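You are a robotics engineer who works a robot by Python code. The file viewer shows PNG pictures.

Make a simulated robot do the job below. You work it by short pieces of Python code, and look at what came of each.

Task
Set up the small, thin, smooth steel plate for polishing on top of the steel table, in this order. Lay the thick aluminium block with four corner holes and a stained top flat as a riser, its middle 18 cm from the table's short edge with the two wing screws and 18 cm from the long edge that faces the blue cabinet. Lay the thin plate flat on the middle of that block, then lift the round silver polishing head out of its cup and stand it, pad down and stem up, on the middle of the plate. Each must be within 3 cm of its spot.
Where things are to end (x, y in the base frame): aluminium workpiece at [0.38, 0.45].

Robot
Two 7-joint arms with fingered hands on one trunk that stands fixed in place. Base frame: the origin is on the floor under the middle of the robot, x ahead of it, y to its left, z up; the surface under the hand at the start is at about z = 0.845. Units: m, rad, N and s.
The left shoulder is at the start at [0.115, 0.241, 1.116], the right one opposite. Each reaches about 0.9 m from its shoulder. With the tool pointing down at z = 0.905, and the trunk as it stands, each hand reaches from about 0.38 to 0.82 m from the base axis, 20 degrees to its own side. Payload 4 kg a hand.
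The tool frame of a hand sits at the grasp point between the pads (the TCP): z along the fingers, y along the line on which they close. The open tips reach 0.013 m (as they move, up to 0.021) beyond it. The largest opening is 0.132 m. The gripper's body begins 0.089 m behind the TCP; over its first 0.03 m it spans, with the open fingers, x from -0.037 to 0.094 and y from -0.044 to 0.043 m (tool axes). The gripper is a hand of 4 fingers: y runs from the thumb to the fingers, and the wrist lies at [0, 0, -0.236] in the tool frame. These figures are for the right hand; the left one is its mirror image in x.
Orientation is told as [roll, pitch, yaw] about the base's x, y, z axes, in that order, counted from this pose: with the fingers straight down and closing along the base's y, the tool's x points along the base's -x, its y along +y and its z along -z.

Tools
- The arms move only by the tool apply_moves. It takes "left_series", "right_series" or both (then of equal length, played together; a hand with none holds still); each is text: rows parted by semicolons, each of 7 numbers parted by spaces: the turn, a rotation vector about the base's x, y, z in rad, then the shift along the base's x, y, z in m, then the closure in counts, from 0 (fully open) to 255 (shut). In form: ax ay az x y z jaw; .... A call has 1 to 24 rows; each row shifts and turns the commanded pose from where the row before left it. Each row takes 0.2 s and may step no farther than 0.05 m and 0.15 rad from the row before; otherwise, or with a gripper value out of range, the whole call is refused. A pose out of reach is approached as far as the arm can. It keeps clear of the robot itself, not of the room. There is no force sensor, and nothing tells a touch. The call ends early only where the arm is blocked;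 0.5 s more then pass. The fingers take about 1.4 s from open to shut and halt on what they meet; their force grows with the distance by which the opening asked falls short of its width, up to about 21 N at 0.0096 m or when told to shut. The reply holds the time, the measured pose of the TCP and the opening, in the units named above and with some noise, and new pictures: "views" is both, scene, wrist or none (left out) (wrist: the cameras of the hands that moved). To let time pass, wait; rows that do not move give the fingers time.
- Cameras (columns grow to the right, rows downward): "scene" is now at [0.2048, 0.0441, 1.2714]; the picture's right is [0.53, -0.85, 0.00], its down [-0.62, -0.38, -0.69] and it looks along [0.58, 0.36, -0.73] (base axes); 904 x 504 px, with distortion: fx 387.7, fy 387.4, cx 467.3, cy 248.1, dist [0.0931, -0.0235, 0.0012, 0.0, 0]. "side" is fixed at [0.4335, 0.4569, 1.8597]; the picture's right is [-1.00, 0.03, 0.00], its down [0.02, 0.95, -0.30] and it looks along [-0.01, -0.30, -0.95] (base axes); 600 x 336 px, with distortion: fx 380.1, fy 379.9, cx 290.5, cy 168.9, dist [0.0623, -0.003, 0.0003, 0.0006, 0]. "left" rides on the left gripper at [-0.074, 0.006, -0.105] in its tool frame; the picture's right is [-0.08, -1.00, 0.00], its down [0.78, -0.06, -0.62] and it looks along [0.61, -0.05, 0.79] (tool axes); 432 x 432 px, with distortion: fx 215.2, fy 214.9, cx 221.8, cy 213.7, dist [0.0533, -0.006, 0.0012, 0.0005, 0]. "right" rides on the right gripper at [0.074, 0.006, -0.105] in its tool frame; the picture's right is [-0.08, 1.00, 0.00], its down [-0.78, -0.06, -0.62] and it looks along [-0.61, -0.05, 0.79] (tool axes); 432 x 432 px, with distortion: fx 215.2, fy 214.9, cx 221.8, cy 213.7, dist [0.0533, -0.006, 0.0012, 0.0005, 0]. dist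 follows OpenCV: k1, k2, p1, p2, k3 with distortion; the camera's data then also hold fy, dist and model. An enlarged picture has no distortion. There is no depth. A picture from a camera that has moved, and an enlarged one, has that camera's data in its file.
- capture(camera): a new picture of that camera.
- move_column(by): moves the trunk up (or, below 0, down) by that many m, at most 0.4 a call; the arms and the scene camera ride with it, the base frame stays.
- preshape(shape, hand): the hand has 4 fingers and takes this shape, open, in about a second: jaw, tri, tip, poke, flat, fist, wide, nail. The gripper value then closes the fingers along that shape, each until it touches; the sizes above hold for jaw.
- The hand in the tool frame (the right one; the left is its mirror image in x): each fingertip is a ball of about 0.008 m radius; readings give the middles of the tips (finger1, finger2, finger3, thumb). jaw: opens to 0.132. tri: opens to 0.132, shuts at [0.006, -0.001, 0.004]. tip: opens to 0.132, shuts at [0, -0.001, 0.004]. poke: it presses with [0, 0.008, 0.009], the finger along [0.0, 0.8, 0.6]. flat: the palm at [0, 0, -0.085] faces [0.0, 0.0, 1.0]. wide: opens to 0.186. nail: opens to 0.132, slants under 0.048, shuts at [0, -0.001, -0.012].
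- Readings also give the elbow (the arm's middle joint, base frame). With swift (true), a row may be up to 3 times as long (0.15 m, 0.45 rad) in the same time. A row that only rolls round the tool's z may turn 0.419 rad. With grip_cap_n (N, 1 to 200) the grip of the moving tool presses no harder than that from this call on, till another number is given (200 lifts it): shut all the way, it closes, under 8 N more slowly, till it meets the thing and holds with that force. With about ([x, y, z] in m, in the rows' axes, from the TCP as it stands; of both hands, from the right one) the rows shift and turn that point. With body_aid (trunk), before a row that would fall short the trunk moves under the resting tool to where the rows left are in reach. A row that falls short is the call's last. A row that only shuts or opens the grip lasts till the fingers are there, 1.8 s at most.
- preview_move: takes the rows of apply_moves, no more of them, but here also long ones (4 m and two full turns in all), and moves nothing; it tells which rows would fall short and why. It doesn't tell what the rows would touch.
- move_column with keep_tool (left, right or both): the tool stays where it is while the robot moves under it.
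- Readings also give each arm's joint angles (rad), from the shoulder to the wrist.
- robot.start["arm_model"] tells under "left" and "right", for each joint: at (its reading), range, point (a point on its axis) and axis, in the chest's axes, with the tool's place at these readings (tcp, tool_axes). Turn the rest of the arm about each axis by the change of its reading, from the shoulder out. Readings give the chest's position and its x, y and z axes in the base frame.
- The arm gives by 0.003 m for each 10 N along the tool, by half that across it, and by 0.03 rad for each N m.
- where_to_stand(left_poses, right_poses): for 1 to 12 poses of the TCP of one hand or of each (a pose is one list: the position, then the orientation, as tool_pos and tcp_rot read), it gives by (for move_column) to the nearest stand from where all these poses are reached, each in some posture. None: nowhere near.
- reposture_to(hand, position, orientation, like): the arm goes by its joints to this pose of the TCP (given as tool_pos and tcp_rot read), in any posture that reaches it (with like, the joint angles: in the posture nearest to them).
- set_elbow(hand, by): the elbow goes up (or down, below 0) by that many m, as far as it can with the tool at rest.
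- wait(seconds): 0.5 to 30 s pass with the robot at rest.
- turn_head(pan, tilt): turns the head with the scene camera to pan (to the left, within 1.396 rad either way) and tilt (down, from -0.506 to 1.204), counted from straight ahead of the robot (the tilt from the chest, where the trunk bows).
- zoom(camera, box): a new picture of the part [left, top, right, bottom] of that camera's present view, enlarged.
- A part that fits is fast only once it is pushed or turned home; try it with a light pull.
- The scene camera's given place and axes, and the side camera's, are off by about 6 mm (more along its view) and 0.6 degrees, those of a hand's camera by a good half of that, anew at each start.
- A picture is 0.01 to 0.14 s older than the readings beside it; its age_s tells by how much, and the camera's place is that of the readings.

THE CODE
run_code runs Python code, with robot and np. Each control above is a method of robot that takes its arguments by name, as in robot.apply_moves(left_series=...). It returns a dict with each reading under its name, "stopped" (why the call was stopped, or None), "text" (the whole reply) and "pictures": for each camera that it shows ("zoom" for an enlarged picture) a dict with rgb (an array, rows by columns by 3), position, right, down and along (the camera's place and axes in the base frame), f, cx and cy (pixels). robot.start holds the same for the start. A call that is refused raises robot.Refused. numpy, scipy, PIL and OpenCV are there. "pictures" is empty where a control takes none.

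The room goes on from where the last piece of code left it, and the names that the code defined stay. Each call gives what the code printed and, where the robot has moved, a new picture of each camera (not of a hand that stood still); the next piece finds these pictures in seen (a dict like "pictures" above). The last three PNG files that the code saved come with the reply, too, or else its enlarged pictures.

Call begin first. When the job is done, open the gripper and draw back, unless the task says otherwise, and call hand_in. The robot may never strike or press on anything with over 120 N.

Request:
begin()

```text
The code runs in /workdir/runs/start0.
time: 0.0
left_tool_pos: [0.4908, 0.4062, 1.0851]
left_tcp_rot: [-0.001, -0.001, 0.0]
left_finger_gap: 0.1317
left_shape: jaw
left_fingertips: [[-0.0229, 0.0742, 0.005], [0.0005, 0.0745, 0.0048], [0.0227, 0.0742, 0.0049], [-0.0003, -0.0762, 0.0036]]
left_joint angles: [2.953, -0.227, -0.764, 1.798, 0.497, -1.197, 0.709]
left_elbow: [0.2818, 0.1842, 1.4118]
right_tool_pos: [0.5682, 0.0043, 1.0214]
right_tcp_rot: [0.0, 0.001, 0.001]
right_finger_gap: 0.1319
right_shape: jaw
right_fingertips: [[0.0231, 0.0743, 0.0057], [0.0002, 0.0734, 0.0051], [-0.0226, 0.0739, 0.0051], [0.0004, -0.0748, 0.0048]]
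right_joint angles: [2.487, 0.126, 1.066, 1.452, 2.293, 1.328, 2.63]
right_elbow: [0.3952, -0.2579, 1.3146]
trunk travel left (down, up): [-0.132, 0.219]
chest position: [0.0955, -0.0001, 1.1211]
chest axes: [[0.9672, 0.0, -0.2542], [0.0, 1.0, 0.0], [0.2542, 0.0, 0.9672]]
head pan, tilt: [0.553, 0.813]
at 0 s; pictures: scene, right, left, side
```

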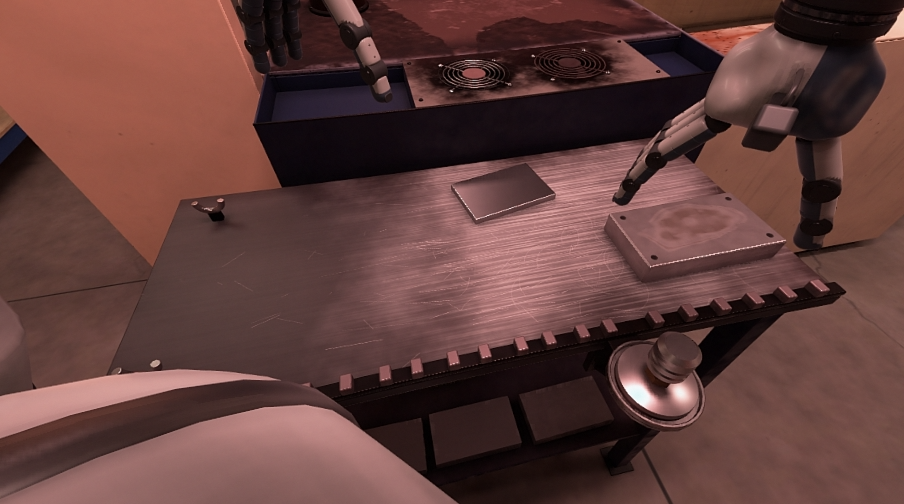

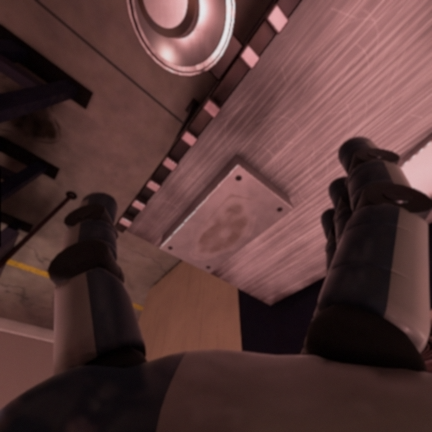

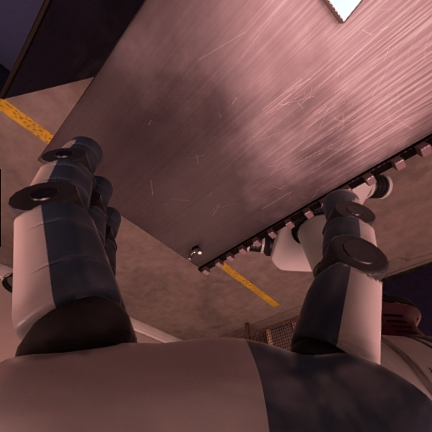

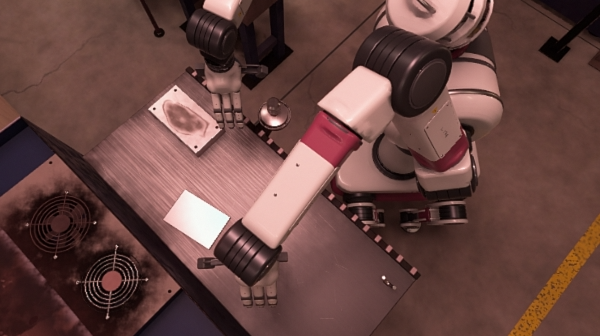

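```python
import cv2, json
from PIL import Image
S=robot.start
print(S.keys())
for k,v in S['pictures'].items():
    print(k,{a:(b if a!='rgb' else b.shape) for a,b in v.items()})
print(S['arm_model'])
def save(p,name,sc=1):
    im=Image.fromarray(p['rgb'] if isinstance(p,dict) else p)
    if sc!=1: im=im.resize((int(im.width*sc),int(im.height*sc)),Image.LANCZOS)
    im.save(name)
z1=robot.zoom(camera='scene',box=[590,170,810,300])
z2=robot.zoom(camera='scene',box=[430,140,580,240])
z3=robot.zoom(camera='scene',box=[580,310,740,450])
for z in (z1,z2,z3):
    v=z['pictures']['zoom'];print({a:(b if a!='rgb' else b.shape) for a,b in v.items()})
```

```text
dict_keys(['stopped', 'text', 'time', 'left_tool_pos', 'left_tcp_rot', 'left_finger_gap', 'left_shape', 'left_fingertips', 'left_joint angles', 'left_elbow', 'right_tool_pos', 'right_tcp_rot', 'right_finger_gap', 'right_shape', 'right_fingertips', 'right_joint angles', 'right_elbow', 'trunk travel left (down, up)', 'chest position', 'chest axes', 'head pan, tilt', 'pictures', 'arm_model'])
scene {'position': array([0.2048, 0.0441, 1.2714]), 'right': array([ 0.5251, -0.851 ,  0.    ]), 'down': array([-0.6184, -0.3816, -0.687 ]), 'along': array([ 0.5846,  0.3608, -0.7267]), 'f': 387.7, 'cx': 467.3, 'cy': 248.1, 'fy': 387.4, 'dist': array([ 0.0931, -0.0235,  0.0012,  0.    ,  0.    ]), 'model': 'radial', 'age_s': 0.026, 'rgb': (504, 904, 3)}
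right {'position': array([0.4949, 0.0098, 1.127 ]), 'right': array([ 7.770e-02,  9.969e-01, -6.000e-04]), 'down': array([ 0.7856, -0.0609,  0.6158]), 'along': array([ 0.6139, -0.0483, -0.7879]), 'f': 215.2, 'cx': 221.8, 'cy': 213.7, 'fy': 214.9, 'dist': array([ 0.0533, -0.006 ,  0.0012,  0.0005,  0.    ]), 'model': 'radial', 'age_s': 0.053, 'rgb': (432, 432, 3)}
left {'position': array([0.5652, 0.4131, 1.1897]), 'right': array([ 7.80e-02, -9.97e-01, -1.00e-04]), 'down': array([-0.7861, -0.0616,  0.615 ]), 'along': array([-0.6132, -0.0478, -0.7886]), 'f': 215.2, 'cx': 221.8, 'cy': 213.7, 'fy': 214.9, 'dist': array([ 0.0533, -0.006 ,  0.0012,  0.0005,  0.    ]), 'model': 'radial', 'age_s': 0.038, 'rgb': (432, 432, 3)}
side {'position': array([0.4335, 0.4569, 1.8597]), 'right': array([-0.9997,  0.0259,  0.    ]), 'down': array([ 0.0247,  0.953 , -0.3021]), 'along': array([-0.0078, -0.302 , -0.9533]), 'f': 380.1, 'cx': 290.5, 'cy': 168.9, 'fy': 379.9, 'dist': array([ 0.0623, -0.003 ,  0.0003,  0.0006,  0.    ]), 'model': 'radial', 'age_s': 0.052, 'rgb': (336, 600, 3)}
{'left': {'at': [2.95292, -0.22724, -0.76411, 1.79786, 0.49812, -1.19799, 0.70808], 'range': [[-1.15192, 2.96706], [-0.40143, 2.56563], [-2.56563, 2.56563], [0.03491, 2.51327], [-2.86234, 2.86234], [-2.00713, 2.00713], [-3.00197, 3.00197]], 'point': [[0.02, 0.1702, 0.0], [0.02, 0.2412, 0.0], [0.0388, 0.218, 0.0985], [0.1052, 0.1844, 0.329], [0.1844, 0.2541, 0.3374], [0.3306, 0.4065, 0.2947], [0.3445, 0.4065, 0.2415]], 'axis': [[0.0, -1.0, 0.0], [-0.9822, 0.0, 0.1876], [-0.1828, 0.2253, -0.957], [-0.6491, 0.7034, 0.2896], [-0.6783, -0.7075, 0.1982], [0.7348, -0.6503, 0.193], [-0.2542, -0.0001, 0.9672]], 'slides': [False, False, False, False, False, False, False], 'tcp': [0.3906, 0.4065, 0.0661], 'tool_axes': [[-0.9672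, 0.0, -0.2542], [-0.0001, 1.0, 0.0001], [0.2542, 0.0001, -0.9672]]}, 'right': {'at': [2.48727, 0.12601, 1.0657, 1.45246, 2.29301, 1.32889, 2.63004], 'range': [[-1.15192, 2.96706], [-0.40143, 2.56563], [-2.56563, 2.56563], [0.03491, 2.51327], [-2.86234, 2.86234], [-2.00713, 2.00713], [-3.00197, 3.00197]], 'point': [[0.02, -0.1702, 0.0], [0.02, -0.2412, 0.0], [0.0822, -0.2541, 0.081], [0.241, -0.2579, 0.2638], [0.3102, -0.179, 0.2769], [0.422, 0.0036, 0.2526], [0.4359, 0.0035, 0.1994]], 'axis': [[0.0, -1.0, 0.0], [0.7934, 0.0, -0.6087], [0.6038, -0.1258, 0.7871], [-0.6573, 0.48, 0.5809], [0.519, 0.8473, -0.1128], [-0.8445, 0.4879, -0.2209], [0.2525, -0.0009, -0.9676]], 'slides': [False, False, False, False, False, False, False], 'tcp': [0.4817, 0.0034, 0.0239], 'tool_axes': [[-0.9676, -0.0018, -0.2525], [-0.0015, 1.0, -0.0013], [0.2525, -0.0009, -0.9676]]}}
{'position': array([0.2048, 0.0441, 1.2714]), 'right': array([ 0.5251, -0.851 ,  0.    ]), 'down': array([-0.6184, -0.3816, -0.687 ]), 'along': array([ 0.5846,  0.3608, -0.7267]), 'f': 1527.1, 'cx': -427.5, 'cy': 304.3, 'age_s': 0.026, 'rgb': (506, 904, 3)}
{'position': array([0.2048, 0.0441, 1.2714]), 'right': array([ 0.5251, -0.851 ,  0.    ]), 'down': array([-0.6184, -0.3816, -0.687 ]), 'along': array([ 0.5846,  0.3608, -0.7267]), 'f': 1975.7, 'cx': 262.0, 'cy': 547.7, 'age_s': 0.026, 'rgb': (506, 904, 3)}
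{'position': array([0.2048, 0.0441, 1.2714]), 'right': array([ 0.5251, -0.851 ,  0.    ]), 'down': array([-0.6184, -0.3816, -0.687 ]), 'along': array([ 0.5846,  0.3608, -0.7267]), 'f': 1435.7, 'cx': -236.4, 'cy': -219.8, 'age_s': 0.026, 'rgb': (506, 904, 3)}
at 0 s; pictures: 002_zoom.png, 003_zoom.png, 004_zoom.png
```

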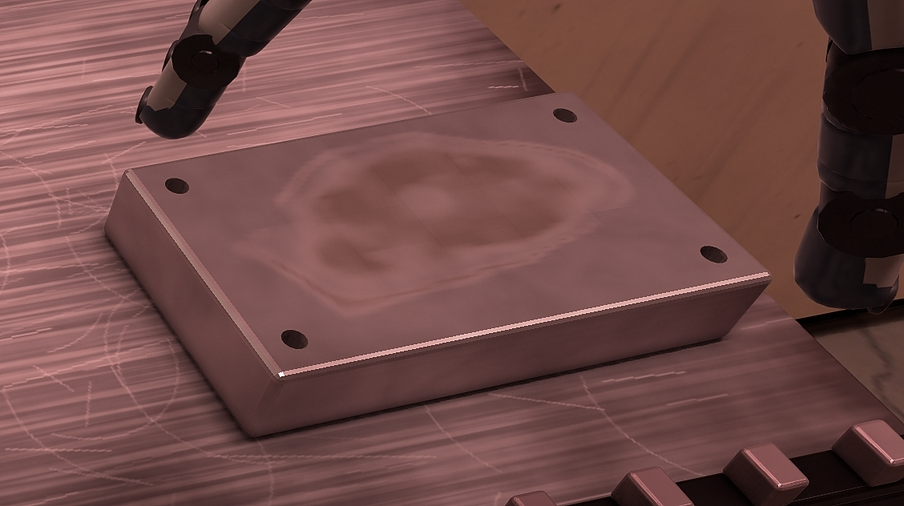

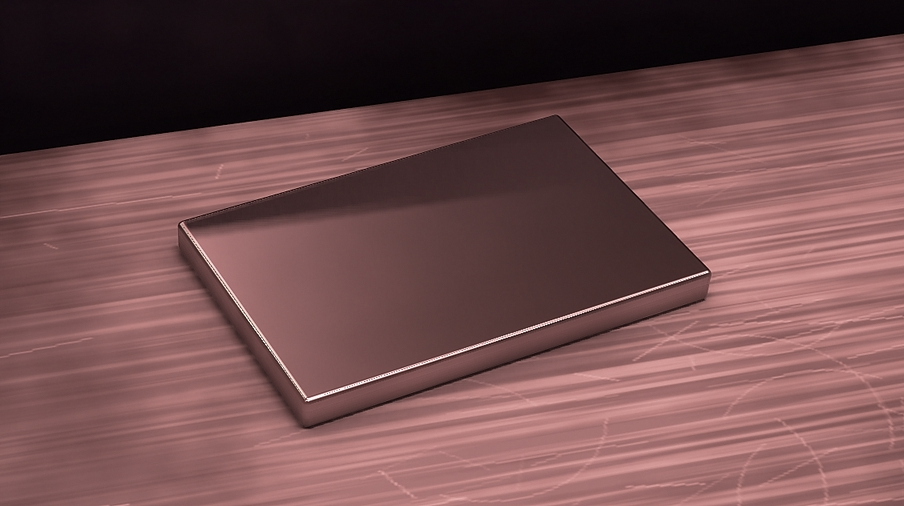

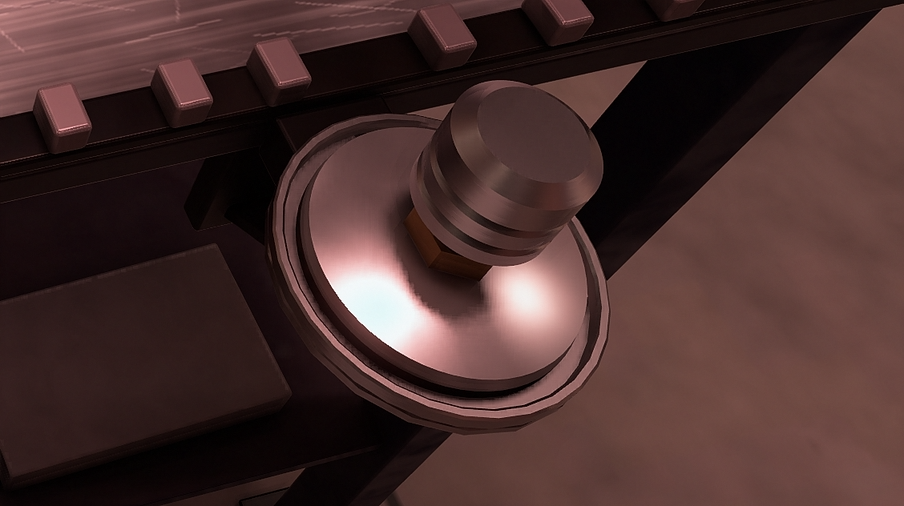

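```python
z4=robot.zoom(camera='side',box=[130,65,310,170])
z5=robot.zoom(camera='side',box=[130,165,280,260])
z6=robot.zoom(camera='scene',box=[80,170,330,400])
Z=[z['pictures']['zoom'] for z in (z1,z2,z3,z4,z5,z6)]
def ray(p,u,v):
    fx=p['f'];fy=p.get('fy',fx)
    if 'dist' in p:
        K=np.array([[fx,0,p['cx']],[0,fy,p['cy']],[0,0,1]])
        x,y=cv2.undistortPoints(np.array([[[u,v]]],float),K,np.array(p['dist']))[0,0]
    else: x,y=(u-p['cx'])/fx,(v-p['cy'])/fy
    d=x*np.array(p['right'])+y*np.array(p['down'])+np.array(p['along'])
    return np.array(p['position']),d/np.linalg.norm(d)
def onz(p,u,v,z):
    o,d=ray(p,u,v);return o+d*(z-o[2])/d[2]
def tri(*obs):
    A=np.zeros((3,3));b=np.zeros(3);R=[]
    for p,u,v in obs:
        o,d=ray(p,u,v);M=np.eye(3)-np.outer(d,d);A+=M;b+=M@o;R.append((o,M))
    X=np.linalg.solve(A,b)
    return X,[round(float(np.linalg.norm(M@(X-o))),4) for o,M in R]
def proj(p,X):
    X=np.array(X,float)-p['position'];c=np.array([X@p['right'],X@p['down'],X@p['along']])
    fx=p['f'];fy=p.get('fy',fx)
    K=np.array([[fx,0,p['cx']],[0,fy,p['cy']],[0,0,1]])
    return cv2.projectPoints(c.reshape(1,3),np.zeros(3),np.zeros(3),K,np.array(p.get('dist',np.zeros(5)),float))[0][0,0]
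np.set_printoptions(precision=4,suppress=True)
```

```text
at 0 s; pictures: 005_zoom.png, 006_zoom.png, 007_zoom.png
```

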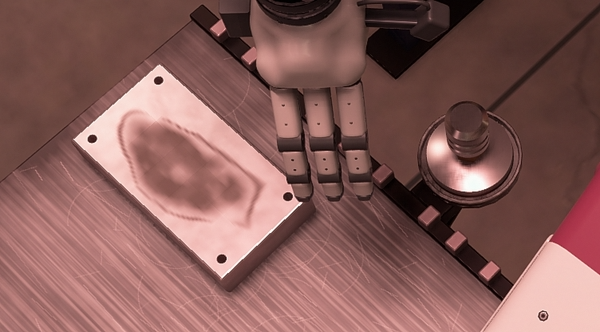

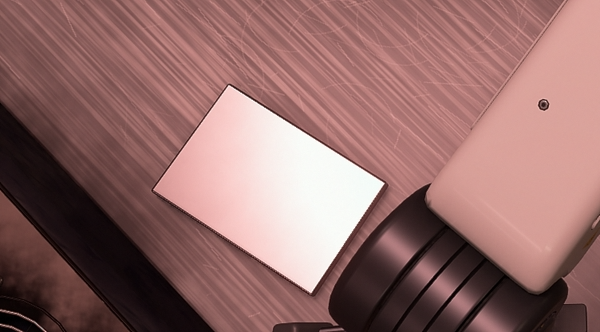

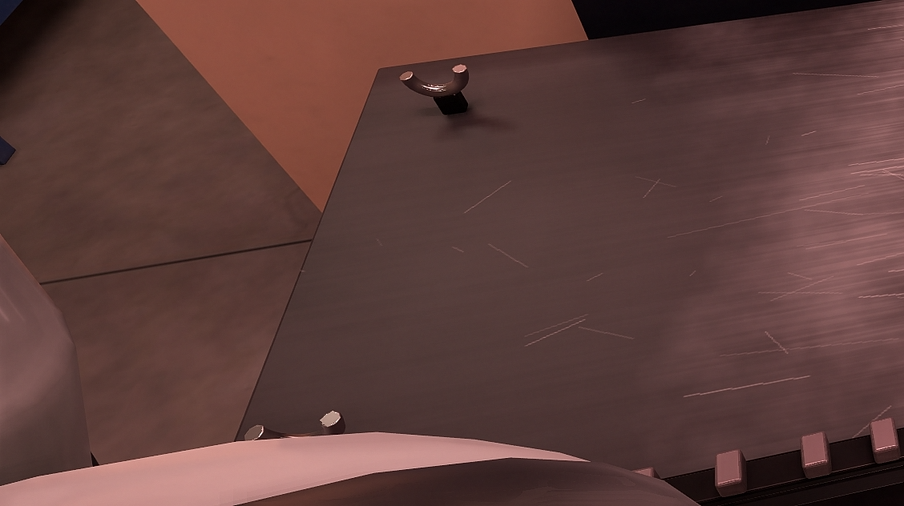

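```python
a,b,c,d,e,f=Z
print('holes')
H=[]
for s,t in [((177,186),(221,259)),((565,115),(92,139)),((713,255),(159,80)),((294,340),(288,197))]:
    X,r=tri((a,*s),(d,*t));print(X,r);H.append(X)
print('block corners')
for s,t in [((127,170),(222,281)),((565,93),(73,139)),((771,274),(160,65))]:
    print(tri((a,*s),(d,*t)))
print('bottom A',tri((a,105,232),(d,227,292)))
print('plate')
for s,t in [((180,223),(313,294)),((557,114),(152,190)),((711,271),(229,84)),((306,401),(386,184))]:
    print(tri((b,*s),(e,*t)))
print('head top',tri((c,535,134),(d,467,117)))
print('table corner',onz(f,380,68,0.845),onz(f,236,440,0.845),onz(f,900,2,0.845))
print('plate bottom',onz(b,306,428,0.845),onz(b,706,299,0.845),onz(b,179,246,0.845))
print('block bottom',onz(a,105,232,0.845),onz(a,251,438,0.845),onz(a,722,339,0.845))
```

```text
holes
[0.6839 0.0766 0.8857] [0.0024, 0.0024]
[ 0.8039 -0.0406  0.8865] [0.0024, 0.0024]
[ 0.7477 -0.0975  0.8866] [0.0017, 0.0017]
[0.6278 0.02   0.8857] [0.0023, 0.0023]
block corners
(array([0.6826, 0.096 , 0.8853]), [0.0032, 0.0032])
(array([ 0.8205, -0.0399,  0.8862]), [0.0011, 0.0011])
(array([ 0.7485, -0.1149,  0.8853]), [0.0029, 0.0029])
bottom A (array([0.6857, 0.0952, 0.8511]), [0.0019, 0.0019])
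plate
(array([0.6418, 0.3498, 0.8649]), [0.0034, 0.0034])
(array([0.765 , 0.2698, 0.8654]), [0.003, 0.003])
(array([0.712 , 0.1886, 0.8647]), [0.003, 0.003])
(array([0.5899, 0.2695, 0.8633]), [0.0031, 0.0031])
head top (array([ 0.4675, -0.0247,  0.9405]), [0.0017, 0.0017])
table corner [0.3952 0.7129 0.845 ] [0.1759 0.4933 0.845 ] [0.6718 0.4263 0.845 ]
plate bottom [0.5993 0.2713 0.845 ] [0.7246 0.189  0.845 ] [0.6553 0.356  0.845 ]
block bottom [0.6943 0.0945 0.845 ] [0.6187 0.0166 0.845 ] [ 0.7596 -0.1216  0.845 ]
at 0 s; pictures: none, as the robot has not moved
```

```python
from scipy.spatial.transform import Rotation as Rot
R0=np.diag([-1.,1,-1])
def Rof(rpy): return Rot.from_euler('xyz',rpy).as_matrix()@R0
def rpyof(R): return Rot.from_matrix(R@R0).as_euler('xyz')
last=S
cmd={h:[np.array(S[h+'_tool_pos']),Rof([0,0,0]),0] for h in('left','right')}
def rows_to(h,pos=None,rpy=None,jaw=None,step=0.03,astep=0.1,n=None,start=None,ease=True):
    p0,Ra,j0=start or cmd[h]
    p1=p0 if pos is None else np.array(pos,float)
    Rb=Ra if rpy is None else Rof(rpy)
    j1=j0 if jaw is None else jaw
    rv=Rot.from_matrix(Rb@Ra.T).as_rotvec();dp=p1-p0
    if n is None: n=max(1,int(np.ceil(max(np.linalg.norm(dp)/step,np.linalg.norm(rv)/astep))))
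    w=np.ones(n)
    if ease and n>=3: w=np.r_[0.35,0.7,np.ones(n-2),0.7,0.35]
    w=w/w.sum()
    rows=[list(rv*x)+list(dp*x)+[j1] for x in w]
    return rows,[p1,Rb,j1]
def txt(rows): return '; '.join(' '.join('%.5f'%x for x in r[:6])+' %d'%r[6] for r in rows)
def rep(r,h):
    print(h,'t',r['time'],'pos',r[h+'_tool_pos'],'rot',r[h+'_tcp_rot'],'gap',r[h+'_finger_gap'],'cmd',cmd[h][0],'stopped',r['stopped'])
def go(h,pos=None,rpy=None,jaw=None,views='none',quiet=False,step=0.03,astep=0.1,n=None,ease=True,**kw):
    global last
    rows,end=rows_to(h,pos,rpy,jaw,step,astep,n,ease=ease)
    for i in range(0,len(rows),24):
        r=robot.apply_moves(**{h+'_series':txt(rows[i:i+24])},views=views,**kw);last=r
        if r['stopped']:
            print('STOPPED',r['text']);cmd[h]=[np.array(r[h+'_tool_pos']),Rof(r[h+'_tcp_rot']),end[2]];return r
    cmd[h]=end
    if not quiet: rep(r,h)
    return r
def prev(h,*poses):
    st=cmd[h];rows=[]
    for p,o in poses:
        rr,st=rows_to(h,p,o,n=1,start=st);rows+=rr
    r=robot.preview_move(**{h+'_series':txt(rows)});print(r['text']);return r
r=robot.turn_head(pan=-0.6,tilt=0.6);save(r['pictures']['scene'],'lookR.png')
r=robot.turn_head(pan=1.2,tilt=0.6);save(r['pictures']['scene'],'lookL.png')
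r=robot.turn_head(pan=0.3,tilt=0.5)
print(r['text'])
```

```text
time: 5.6
left_tool_pos: [0.4908, 0.4062, 1.0851]
left_tcp_rot: [-0.001, -0.001, 0.0]
left_finger_gap: 0.1317
left_shape: jaw
left_fingertips: [[-0.0229, 0.0742, 0.005], [0.0005, 0.0745, 0.0048], [0.0227, 0.0742, 0.0049], [-0.0003, -0.0762, 0.0036]]
left_joint angles: [2.953, -0.227, -0.764, 1.798, 0.497, -1.197, 0.709]
left_elbow: [0.2818, 0.1842, 1.4118]
right_tool_pos: [0.5683, 0.0043, 1.0214]
right_tcp_rot: [-0.002, 0.001, 0.001]
right_finger_gap: 0.1319
right_shape: jaw
right_fingertips: [[0.0231, 0.0743, 0.0057], [0.0002, 0.0734, 0.0051], [-0.0226, 0.0739, 0.0051], [0.0004, -0.0748, 0.0048]]
right_joint angles: [2.487, 0.126, 1.066, 1.452, 2.293, 1.328, 2.63]
right_elbow: [0.3952, -0.2579, 1.3146]
trunk travel left (down, up): [-0.132, 0.219]
chest position: [0.0955, -0.0001, 1.1211]
chest axes: [[0.9671, 0.0, -0.2542], [0.0, 1.0, 0.0], [0.2542, 0.0, 0.9671]]
head pan, tilt: [0.298, 0.497]
at 6 s; pictures: scene, side, lookR.png, lookL.png
```

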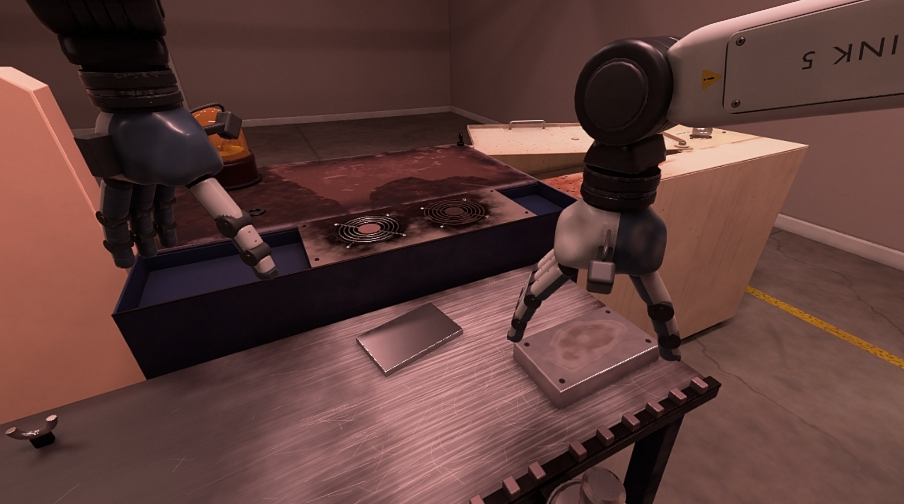

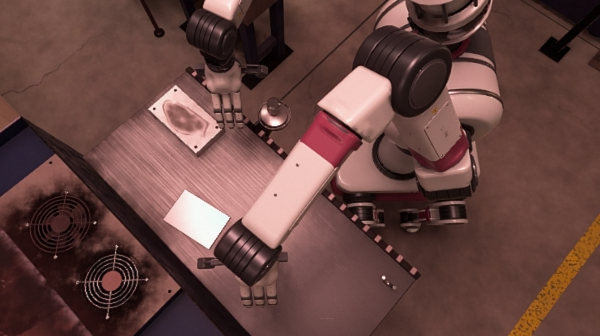

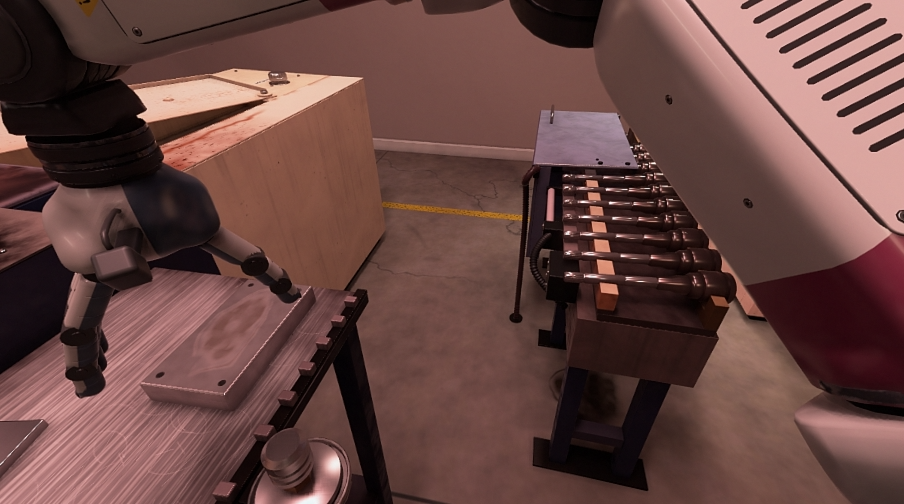

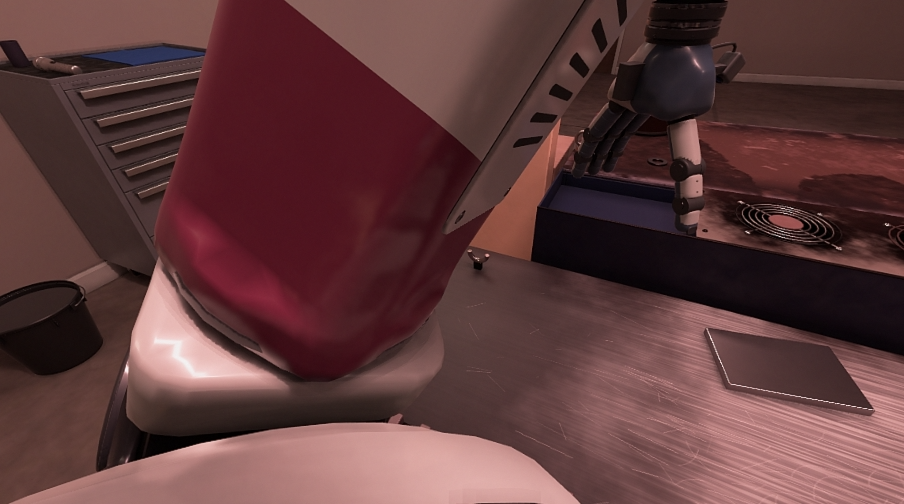

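```python
def zoomat(cam,X,half=50,ar=1.0):
    p=robot.capture(camera=cam)['pictures'][cam]
    u,v=proj(p,X);Hh,W=p['rgb'].shape[:2]
    l=int(np.clip(u-half*ar,0,W-2*half*ar));t=int(np.clip(v-half,0,Hh-2*half))
    return robot.zoom(camera=cam,box=[l,t,int(l+2*half*ar),int(t+2*half)])['pictures']['zoom']
rb1=zoomat('right',[0.716,-0.01,0.88],80);save(rb1,'rb1.png',2)
go('right',[0.45,-0.03,1.05])
rh1=zoomat('right',[0.4675,-0.025,0.90],70);save(rh1,'rh1.png',2)
go('right',[0.45,-0.17,1.05])
rh2=zoomat('right',[0.4675,-0.025,0.90],70);save(rh2,'rh2.png',2)
```

```text
right t 7.4 pos [0.4492, -0.0318, 1.0505] rot [0.0, -0.001, 0.001] gap 0.1319 cmd [ 0.45 -0.03  1.05] stopped None
right t 9.1 pos [0.4491, -0.173, 1.0504] rot [0.001, 0.001, 0.001] gap 0.1319 cmd [ 0.45 -0.17  1.05] stopped None
at 9 s; pictures: scene, right, side, rb1.png, rh1.png, rh2.png
```

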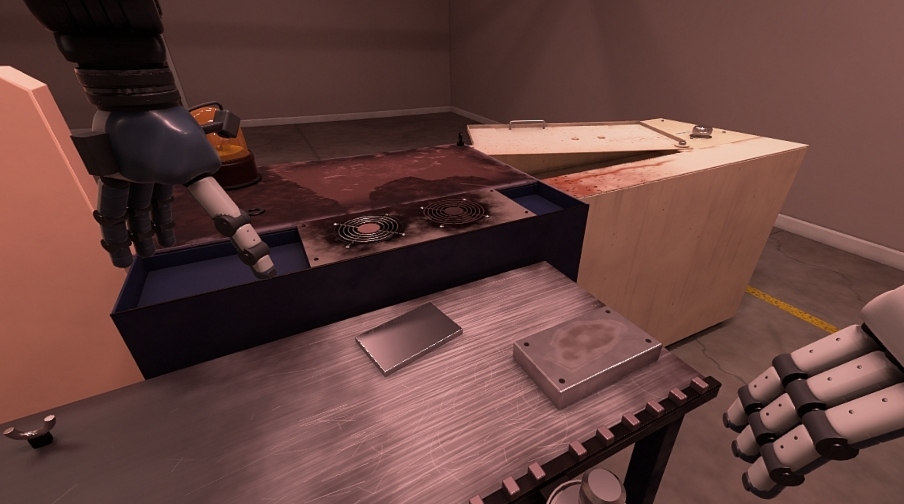

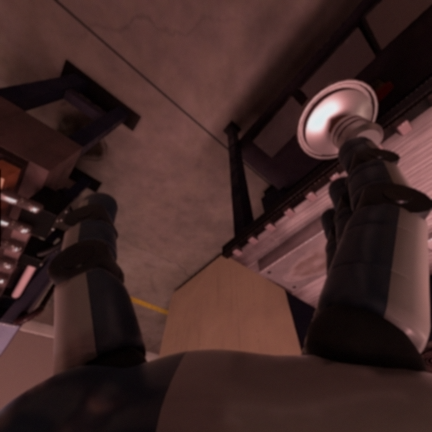

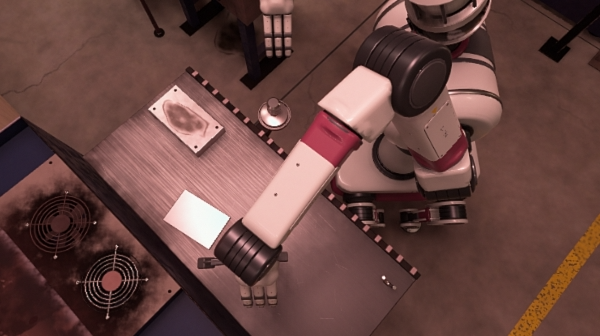

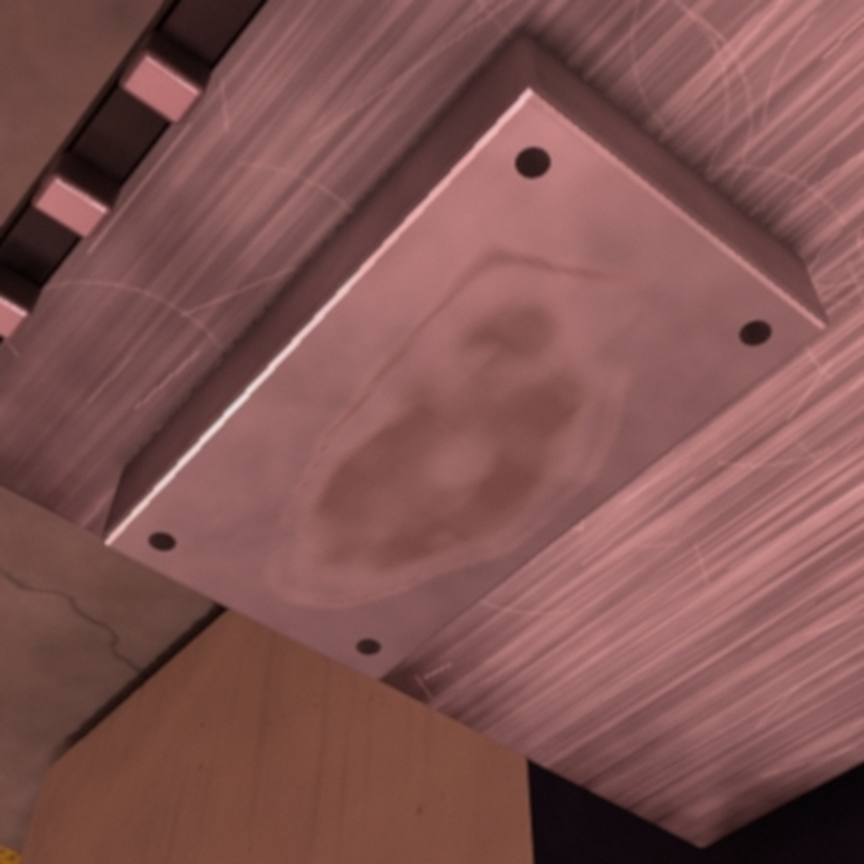

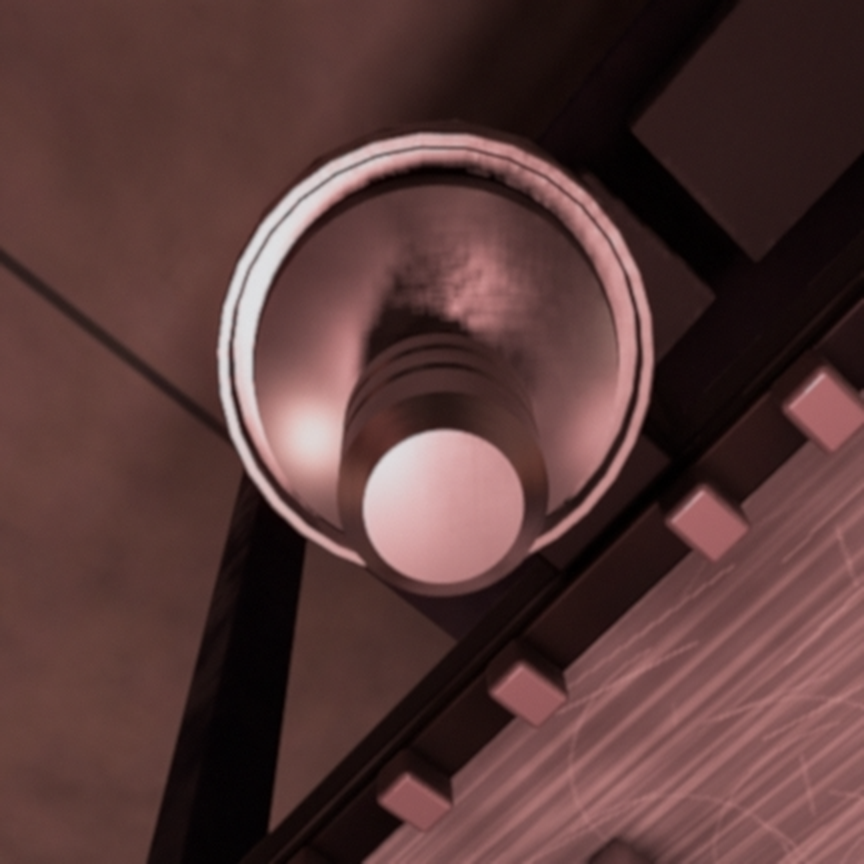

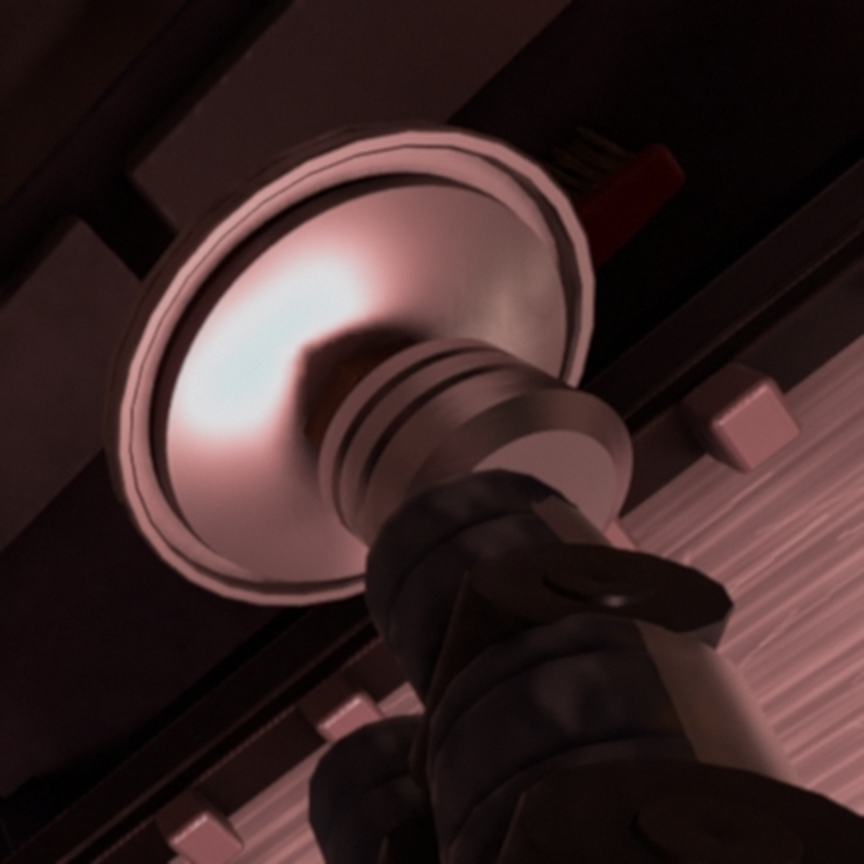

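```python
r=robot.wait(seconds=0.5);rep(r,'right')
hb=[(755,333),(368,647),(162,541),(533,162)]
for (s,t),w in zip([((177,186),(221,259)),((565,115),(92,139)),((713,255),(159,80)),((294,340),(288,197))],hb):
    w=(w[0]/2,w[1]/2)
    print(tri((a,*s),(d,*t),(rb1,*w)),tri((a,*s),(rb1,*w)),tri((d,*t),(rb1,*w)))
print('head',tri((c,535,134),(d,467,117),(rh1,222,253)),tri((c,535,134),(rh1,222,253)),tri((rh2,272,245),(rh1,222,253)))
sc=seen['scene'];sd=seen['side']
print('cab',tri((sc,588,205),(sd,22,117)))
print('cab left',tri((sc,112,316),(S['pictures']['scene'],253,124)))
for yaw in (-0.78,2.36):
    print('YAW',yaw)
    prev('left',([0.716,-0.01,0.98],[0,0,yaw]),([0.716,-0.01,0.862],[0,0,yaw]),([0.716,-0.01,0.95],[0,0,yaw]),([0.38,0.45,0.95],[0,0,yaw]),([0.38,0.45,0.862],[0,0,yaw]))
```

```text
right t 9.6 pos [0.4493, -0.1726, 1.0503] rot [-0.002, 0.001, 0.001] gap 0.1319 cmd [ 0.45 -0.17  1.05] stopped None
(array([0.6836, 0.0765, 0.885 ]), [0.0028, 0.0021, 0.0012]) (array([0.6748, 0.0738, 0.8945]), [0.0002, 0.0002]) (array([0.684 , 0.0773, 0.8819]), [0.0004, 0.0004])
(array([ 0.8036, -0.04  ,  0.8855]), [0.0035, 0.0013, 0.0023]) (array([ 0.771 , -0.0357,  0.909 ]), [0.0021, 0.0021]) (array([ 0.804 , -0.0391,  0.8833]), [0.0005, 0.0005])
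(array([ 0.7475, -0.0963,  0.8861]), [0.003, 0.0004, 0.0026]) (array([ 0.7477, -0.0966,  0.886 ]), [0.0028, 0.0028]) (array([ 0.7471, -0.0949,  0.8855]), [0.001, 0.001])
(array([0.6276, 0.0202, 0.8859]), [0.0024, 0.0021, 0.0003]) (array([0.6245, 0.0193, 0.8907]), [0.001, 0.001]) (array([0.6278, 0.021 , 0.8839]), [0.0008, 0.0008])
head (array([ 0.467 , -0.0246,  0.9405]), [0.0019, 0.0014, 0.0008]) (array([ 0.4631, -0.0245,  0.9476]), [0.0002, 0.0002]) (array([ 0.4672, -0.0244,  0.9344]), [0.0015, 0.0015])
cab (array([1.1035, 0.012 , 0.9566]), [0.0031, 0.0031])
cab left (array([0.4968, 0.5936, 0.9689]), [0.0012, 0.0012])
YAW -0.78
left hand would fall short: row 1 (row 1: the arm would meet the robot's body; short by 0.034 m and 0.052 rad; another posture of the arm reaches the last pose; with body_aid the robot looks for a place from which the rows are in reach)
left fingertips at the last pose, as now bent (base frame): [[0.448, 0.487, 0.858], [0.432, 0.503, 0.858], [0.416, 0.519, 0.858], [0.326, 0.396, 0.859]]
YAW 2.36
left hand would fall short: row 1, 2, 3, 4 (row 1: the arm would meet the robot's body; short by 0.454 m and 2.199 rad; another posture of the arm reaches the last pose; with body_aid the robot looks for a place from which the rows are in reach)
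left fingertips at the last pose, as now bent (base frame): [[0.311, 0.414, 0.858], [0.328, 0.398, 0.858], [0.344, 0.382, 0.858], [0.433, 0.504, 0.859]]
at 10 s; pictures: scene, side
```

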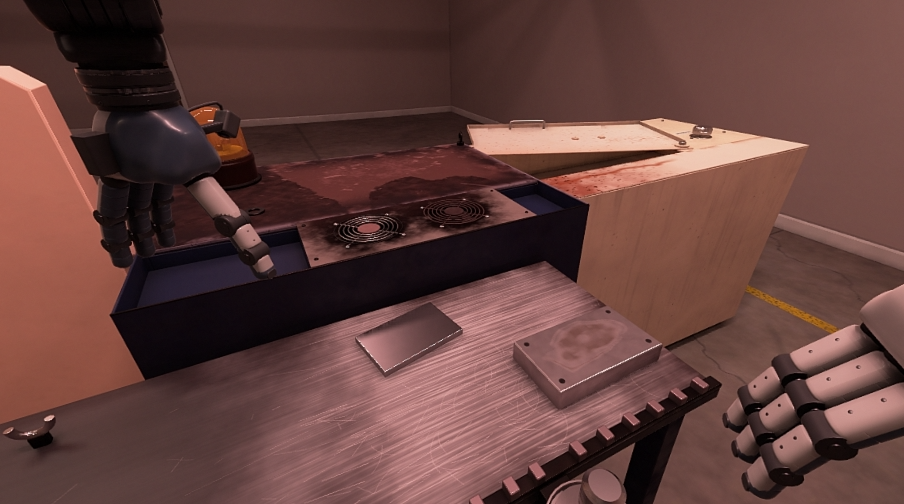

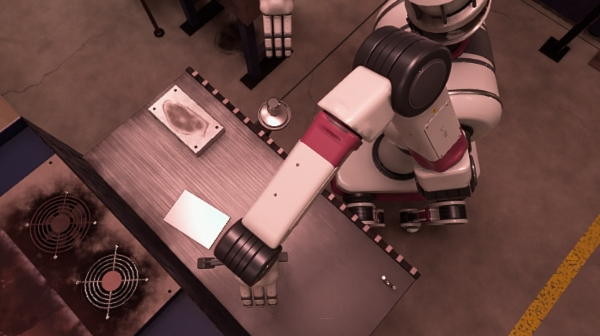

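```python
from scipy.optimize import least_squares
AM=S['arm_model']
def fk(h,q,st=None):
    st=st or last
    m=AM[h];T=np.eye(4);pts=[]
    for i in range(7):
        ax=np.array(m['axis'][i]);ax=ax/np.linalg.norm(ax);p=np.array(m['point'][i])
        pts.append(T[:3,:3]@p+T[:3,3])
        Rr=Rot.from_rotvec(ax*(q[i]-m['at'][i])).as_matrix()
        Ti=np.eye(4);Ti[:3,:3]=Rr;Ti[:3,3]=p-Rr@p;T=T@Ti
    C=np.array(st['chest axes']).T;c0=np.array(st['chest position'])
    pos=C@(T[:3,:3]@np.array(m['tcp'])+T[:3,3])+c0
    R=C@T[:3,:3]@np.array(m['tool_axes']).T
    return pos,R,[C@p+c0 for p in pts]
print(fk('right',last['right_joint angles'])[:2],last['right_tool_pos'])
def ik(h,pos,rpy,q0,w=0.002):
    lo,hi=np.array(AM[h]['range']).T;Rt=Rof(rpy);q0=np.clip(q0,lo+1e-3,hi-1e-3)
    def F(q):
        p,R,_=fk(h,q)
        return np.r_[p-pos,0.3*Rot.from_matrix(R@Rt.T).as_rotvec(),w*(q-q0)]
    s=least_squares(F,q0,bounds=(lo,hi));return s.x,np.linalg.norm(s.fun[:6])
rng=np.random.default_rng(0)
lo,hi=np.array(AM['left']['range']).T
for pos,yaw in [([0.716,-0.01,0.865],-0.78),([0.716,-0.01,0.865],2.36),([0.38,0.45,0.865],-0.78),([0.467,-0.025,0.93],-0.78)]:
    print(pos,yaw)
    out=[]
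    for k in range(14):
        q,e_=ik('left',np.array(pos),[0,0,yaw],rng.uniform(lo,hi))
        if e_<0.002: out.append((q,fk('left',q)[2][3],np.min(np.r_[q-lo,hi-q])))
    for q,el,mg in sorted(out,key=lambda x:x[1][2]): print(np.round(q,2),np.round(el,2),round(mg,2))
go('right',[0.42,-0.36,1.08])
```

```text
(array([ 0.45  , -0.1739,  1.0508]), array([[-1.    , -0.0027, -0.0027],
       [-0.0028,  1.    ,  0.0007],
       [ 0.0027,  0.0007, -1.    ]])) [0.4491, -0.173, 1.0504]
[0.716, -0.01, 0.865] -0.78
[ 1.55 -0.25  2.57  0.59  0.5   1.82 -1.81] [0.44 0.14 1.05] 0.0
[ 1.84 -0.11  1.48  0.59 -1.5  -1.52  1.49] [0.45 0.17 1.11] 0.29
[ 1.87 -0.12  1.37  0.59  1.76  1.49 -1.66] [0.45 0.17 1.12] 0.28
[ 1.91 -0.13  1.23  0.58 -1.24 -1.45  1.47] [0.45 0.17 1.13] 0.27
[ 2.05 -0.23  0.67  0.58  2.51  1.3  -1.78] [0.44 0.14 1.16] 0.17
[ 2.11 -0.4   0.03  0.58  0.08 -1.25  1.16] [0.43 0.1  1.17] 0.0
[0.716, -0.01, 0.865] 2.36
[ 1.55 -0.25  2.57  0.59  0.5   1.82  1.33] [0.44 0.14 1.05] 0.0
[ 1.62 -0.18  2.23  0.58  0.87  1.75  1.41] [0.45 0.16 1.06] 0.22
[ 1.68 -0.14  2.02  0.59  1.09  1.69  1.45] [0.45 0.16 1.08] 0.26
[ 1.99 -0.18  0.91  0.58 -0.9  -1.36 -1.72] [0.45 0.16 1.15] 0.23
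[ 2.03 -0.2   0.77  0.59  2.4   1.32  1.39] [0.45 0.15 1.16] 0.2
[ 2.06 -0.24  0.61  0.58  2.58  1.29  1.34] [0.44 0.14 1.16] 0.16
[ 2.11 -0.4   0.03  0.59  0.08 -1.25 -1.98] [0.43 0.1  1.17] 0.0
[0.38, 0.45, 0.865] -0.78
[-0.15  1.22 -2.57  2.26 -1.74 -1.88  1.28] [0.1  0.57 1.01] 0.0
[-0.61  1.36 -2.23  2.26 -1.66 -1.68  1.31] [0.09 0.58 1.07] 0.25
[-0.63  1.36 -2.21  2.26 -1.65 -1.67  1.31] [0.09 0.58 1.07] 0.25
[ 1.14  1.77  2.13  2.26 -1.55 -1.4   1.32] [0.09 0.58 1.15] 0.25
[ 0.86  1.82  2.36  2.26  1.63  1.32 -1.83] [0.1  0.58 1.18] 0.2
[ 0.86  1.82  2.37  2.26 -1.51 -1.32  1.32] [0.1  0.58 1.18] 0.2
[ 2.97  0.35 -0.59  2.26 -0.08 -0.33  0.19] [0.27 0.37 1.39] 0.0
[ 2.97  0.35 -0.59  2.26 -0.08 -0.33  0.19] [0.27 0.37 1.39] 0.0
[0.467, -0.025, 0.93] -0.78
[ 2.16  0.23  1.38  1.87  1.85  1.38 -0.77] [0.44 0.29 1.22] 0.63
[ 2.2   0.22  1.34  1.87  1.88  1.34 -0.78] [0.44 0.29 1.23] 0.62
[ 2.39  0.15  1.14  1.87  2.06  1.14 -0.87] [0.41 0.26 1.29] 0.56
[ 2.56  0.06  0.97  1.87 -0.89 -0.97  2.15] [0.39 0.24 1.33] 0.41
[ 2.56  0.06  0.97  1.87  2.25  0.97 -1.  ] [0.39 0.24 1.33] 0.41
[ 2.64  0.    0.88  1.87 -0.76 -0.89  2.05] [0.37 0.22 1.35] 0.33
[ 2.8  -0.15  0.71  1.87 -0.42 -0.76  1.78] [0.33 0.17 1.38] 0.17
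[ 2.97 -0.39  0.52  1.87  0.13 -0.71  1.33] [0.27 0.1  1.39] 0.0
[ 2.97 -0.39  0.52  1.87  0.13 -0.71  1.33] [0.27 0.1  1.39] 0.0
right t 11.8 pos [0.4193, -0.3614, 1.0809] rot [0.001, 0.001, 0.001] gap 0.1319 cmd [ 0.42 -0.36  1.08] stopped None
at 12 s; pictures: scene, right, side
```

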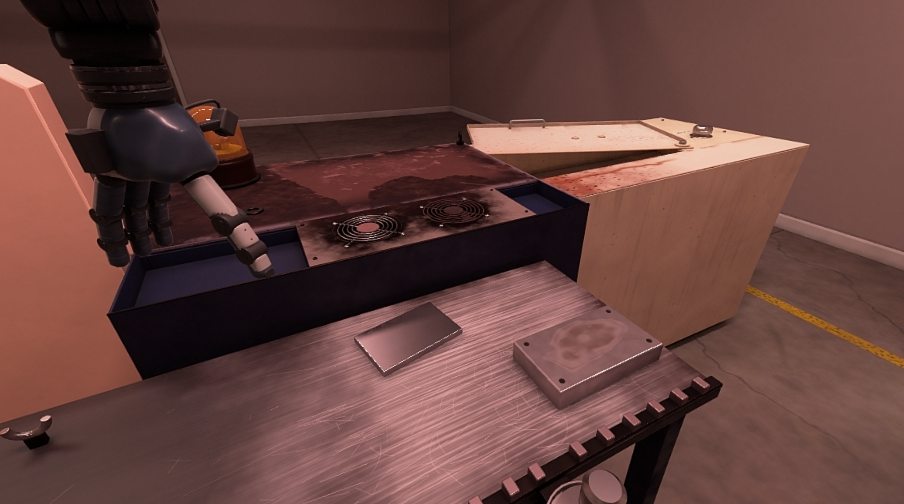

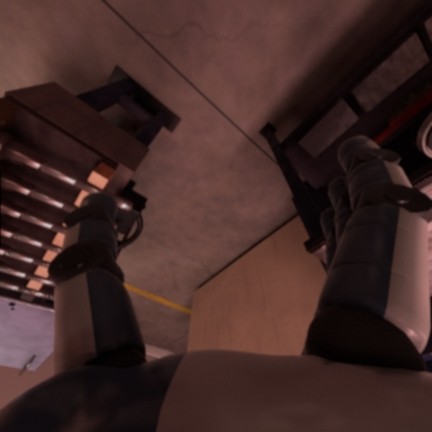

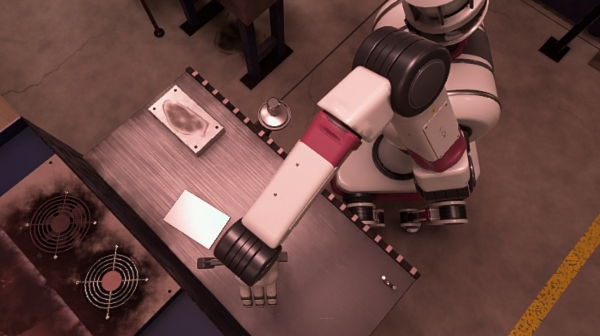

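```python
q0=np.array(last['left_joint angles']);print(q0,last['left_tool_pos'],last['chest position'],last['chest axes'])
for P in ([0.58,0.22,1.08],[0.52,0.30,1.08]):
  qg,e_=ik('left',np.array(P),[0,0,-0.78],np.array([2.5,0.4,0.8,1.5,-0.9,-1.3,1.9]))
  print(qg,e_)
  for t in np.linspace(0,1,7):
    p,R,pts=fk('left',q0+t*(qg-q0));print(round(t,2),p,R[:,2],pts[3])
```

```text
[ 2.971 -0.232 -0.77   1.799  0.496 -1.206  0.705] [0.4911, 0.4061, 1.0849] [0.0986, 0.0008, 1.1185] [[0.9643, 0.0, -0.2649], [0.0, 1.0, 0.0001], [0.2649, -0.0001, 0.9643]]
[ 2.6919  0.5937  0.9065  1.5934 -0.8958 -1.4828  1.5219] 7.758957090604999e-06
0.0 [0.4909 0.4074 1.0869] [ 0.0008  0.0015 -1.0001] [0.2816 0.1837 1.4107]
0.17 [0.4823 0.3599 1.0303] [-0.2474 -0.0658 -0.9668] [0.3016 0.2239 1.4042]
0.33 [0.478  0.3172 1.    ] [-0.4024 -0.0495 -0.9142] [0.3173 0.2632 1.3935]
0.5 [0.4856 0.2804 0.9901] [-0.4456  0.0075 -0.8953] [0.3281 0.3017 1.3797]
0.67 [0.5071 0.2495 0.9989] [-0.3803  0.0525 -0.9234] [0.3337 0.3396 1.3635]
0.83 [0.5406 0.2269 1.0281] [-0.2236  0.0504 -0.9735] [0.3338 0.3771 1.3453]
1.0 [0.58 0.22 1.08] [-0.     -0.     -1.0001] [0.328  0.4141 1.3253]
[ 2.85    0.8608  0.8301  1.8173 -0.9715 -1.5483  1.5007] 1.431788279836646e-05
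0.0 [0.4909 0.4074 1.0869] [ 0.0008  0.0015 -1.0001] [0.2816 0.1837 1.4107]
0.17 [0.4635 0.3655 1.0291] [-0.264  -0.119  -0.9572] [0.294  0.2395 1.4094]
0.33 [0.4436 0.33   1.0024] [-0.4412 -0.1344 -0.8873] [0.3005 0.2943 1.4007]
0.5 [0.4394 0.3055 0.9964] [-0.5037 -0.0799 -0.8603] [0.301  0.3472 1.3855]
0.67 [0.4536 0.2912 1.006 ] [-0.4426 -0.0154 -0.8967] [0.2951 0.3976 1.3644]
0.83 [0.4834 0.2875 1.0326] [-0.266   0.0128 -0.964 ] [0.2825 0.4448 1.338 ]
1.0 [0.52 0.3  1.08] [-0.      0.     -1.0001] [0.2632 0.4876 1.3064]
at 12 s; pictures: none, as the robot has not moved
```

```python
r=robot.reposture_to(hand='left',position=[0.58,0.22,1.08],orientation=[0,0,-0.78],like=[2.69,0.59,0.91,1.59,-0.90,-1.48,1.52]);last=r
print(r['text'])
cmd['left']=[np.array([0.58,0.22,1.08]),Rof([0,0,-0.78]),0]
r=robot.turn_head(pan=0.3,tilt=0.8)
prev('left',([0.716,-0.01,0.98],[0,0,-0.78]),([0.716,-0.01,0.862],[0,0,-0.78]),([0.716,-0.01,0.92],[0,0,-0.78]),([0.55,0.2,0.92],[0,0,-0.78]),([0.38,0.45,0.92],[0,0,-0.78]),([0.38,0.45,0.862],[0,0,-0.78]))
```

```text
time: 14.7
left_tool_pos: [0.5803, 0.2203, 1.0799]
left_tcp_rot: [-0.006, 0.0, -0.783]
left_finger_gap: 0.1317
left_shape: jaw
left_fingertips: [[-0.0229, 0.0742, 0.005], [0.0005, 0.0745, 0.0048], [0.0227, 0.0742, 0.0049], [-0.0003, -0.0762, 0.0036]]
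left_joint angles: [2.712, 0.557, 0.82, 1.585, -0.84, -1.431, 1.473]
left_elbow: [0.3215, 0.4045, 1.3416]
right_tool_pos: [0.4195, -0.3612, 1.0806]
right_tcp_rot: [0.0, 0.001, 0.001]
right_finger_gap: 0.1319
right_shape: jaw
right_fingertips: [[0.0231, 0.0743, 0.0057], [0.0002, 0.0734, 0.0051], [-0.0226, 0.0739, 0.0051], [0.0004, -0.0748, 0.0048]]
right_joint angles: [2.745, 1.286, 1.176, 2.094, 2.04, 1.876, 2.4]
right_elbow: [0.1969, -0.5633, 1.2099]
trunk travel left (down, up): [-0.132, 0.219]
chest position: [0.0951, -0.0007, 1.1228]
chest axes: [[0.9681, 0.0001, -0.2506], [0.0, 1.0, 0.0001], [0.2506, -0.0001, 0.9681]]
head pan, tilt: [0.298, 0.497]
every row is in reach
left fingertips at the last pose, as now bent (base frame): [[0.448, 0.486, 0.857], [0.432, 0.503, 0.857], [0.416, 0.519, 0.857], [0.327, 0.396, 0.858]]
at 16 s; pictures: scene, left, side
```

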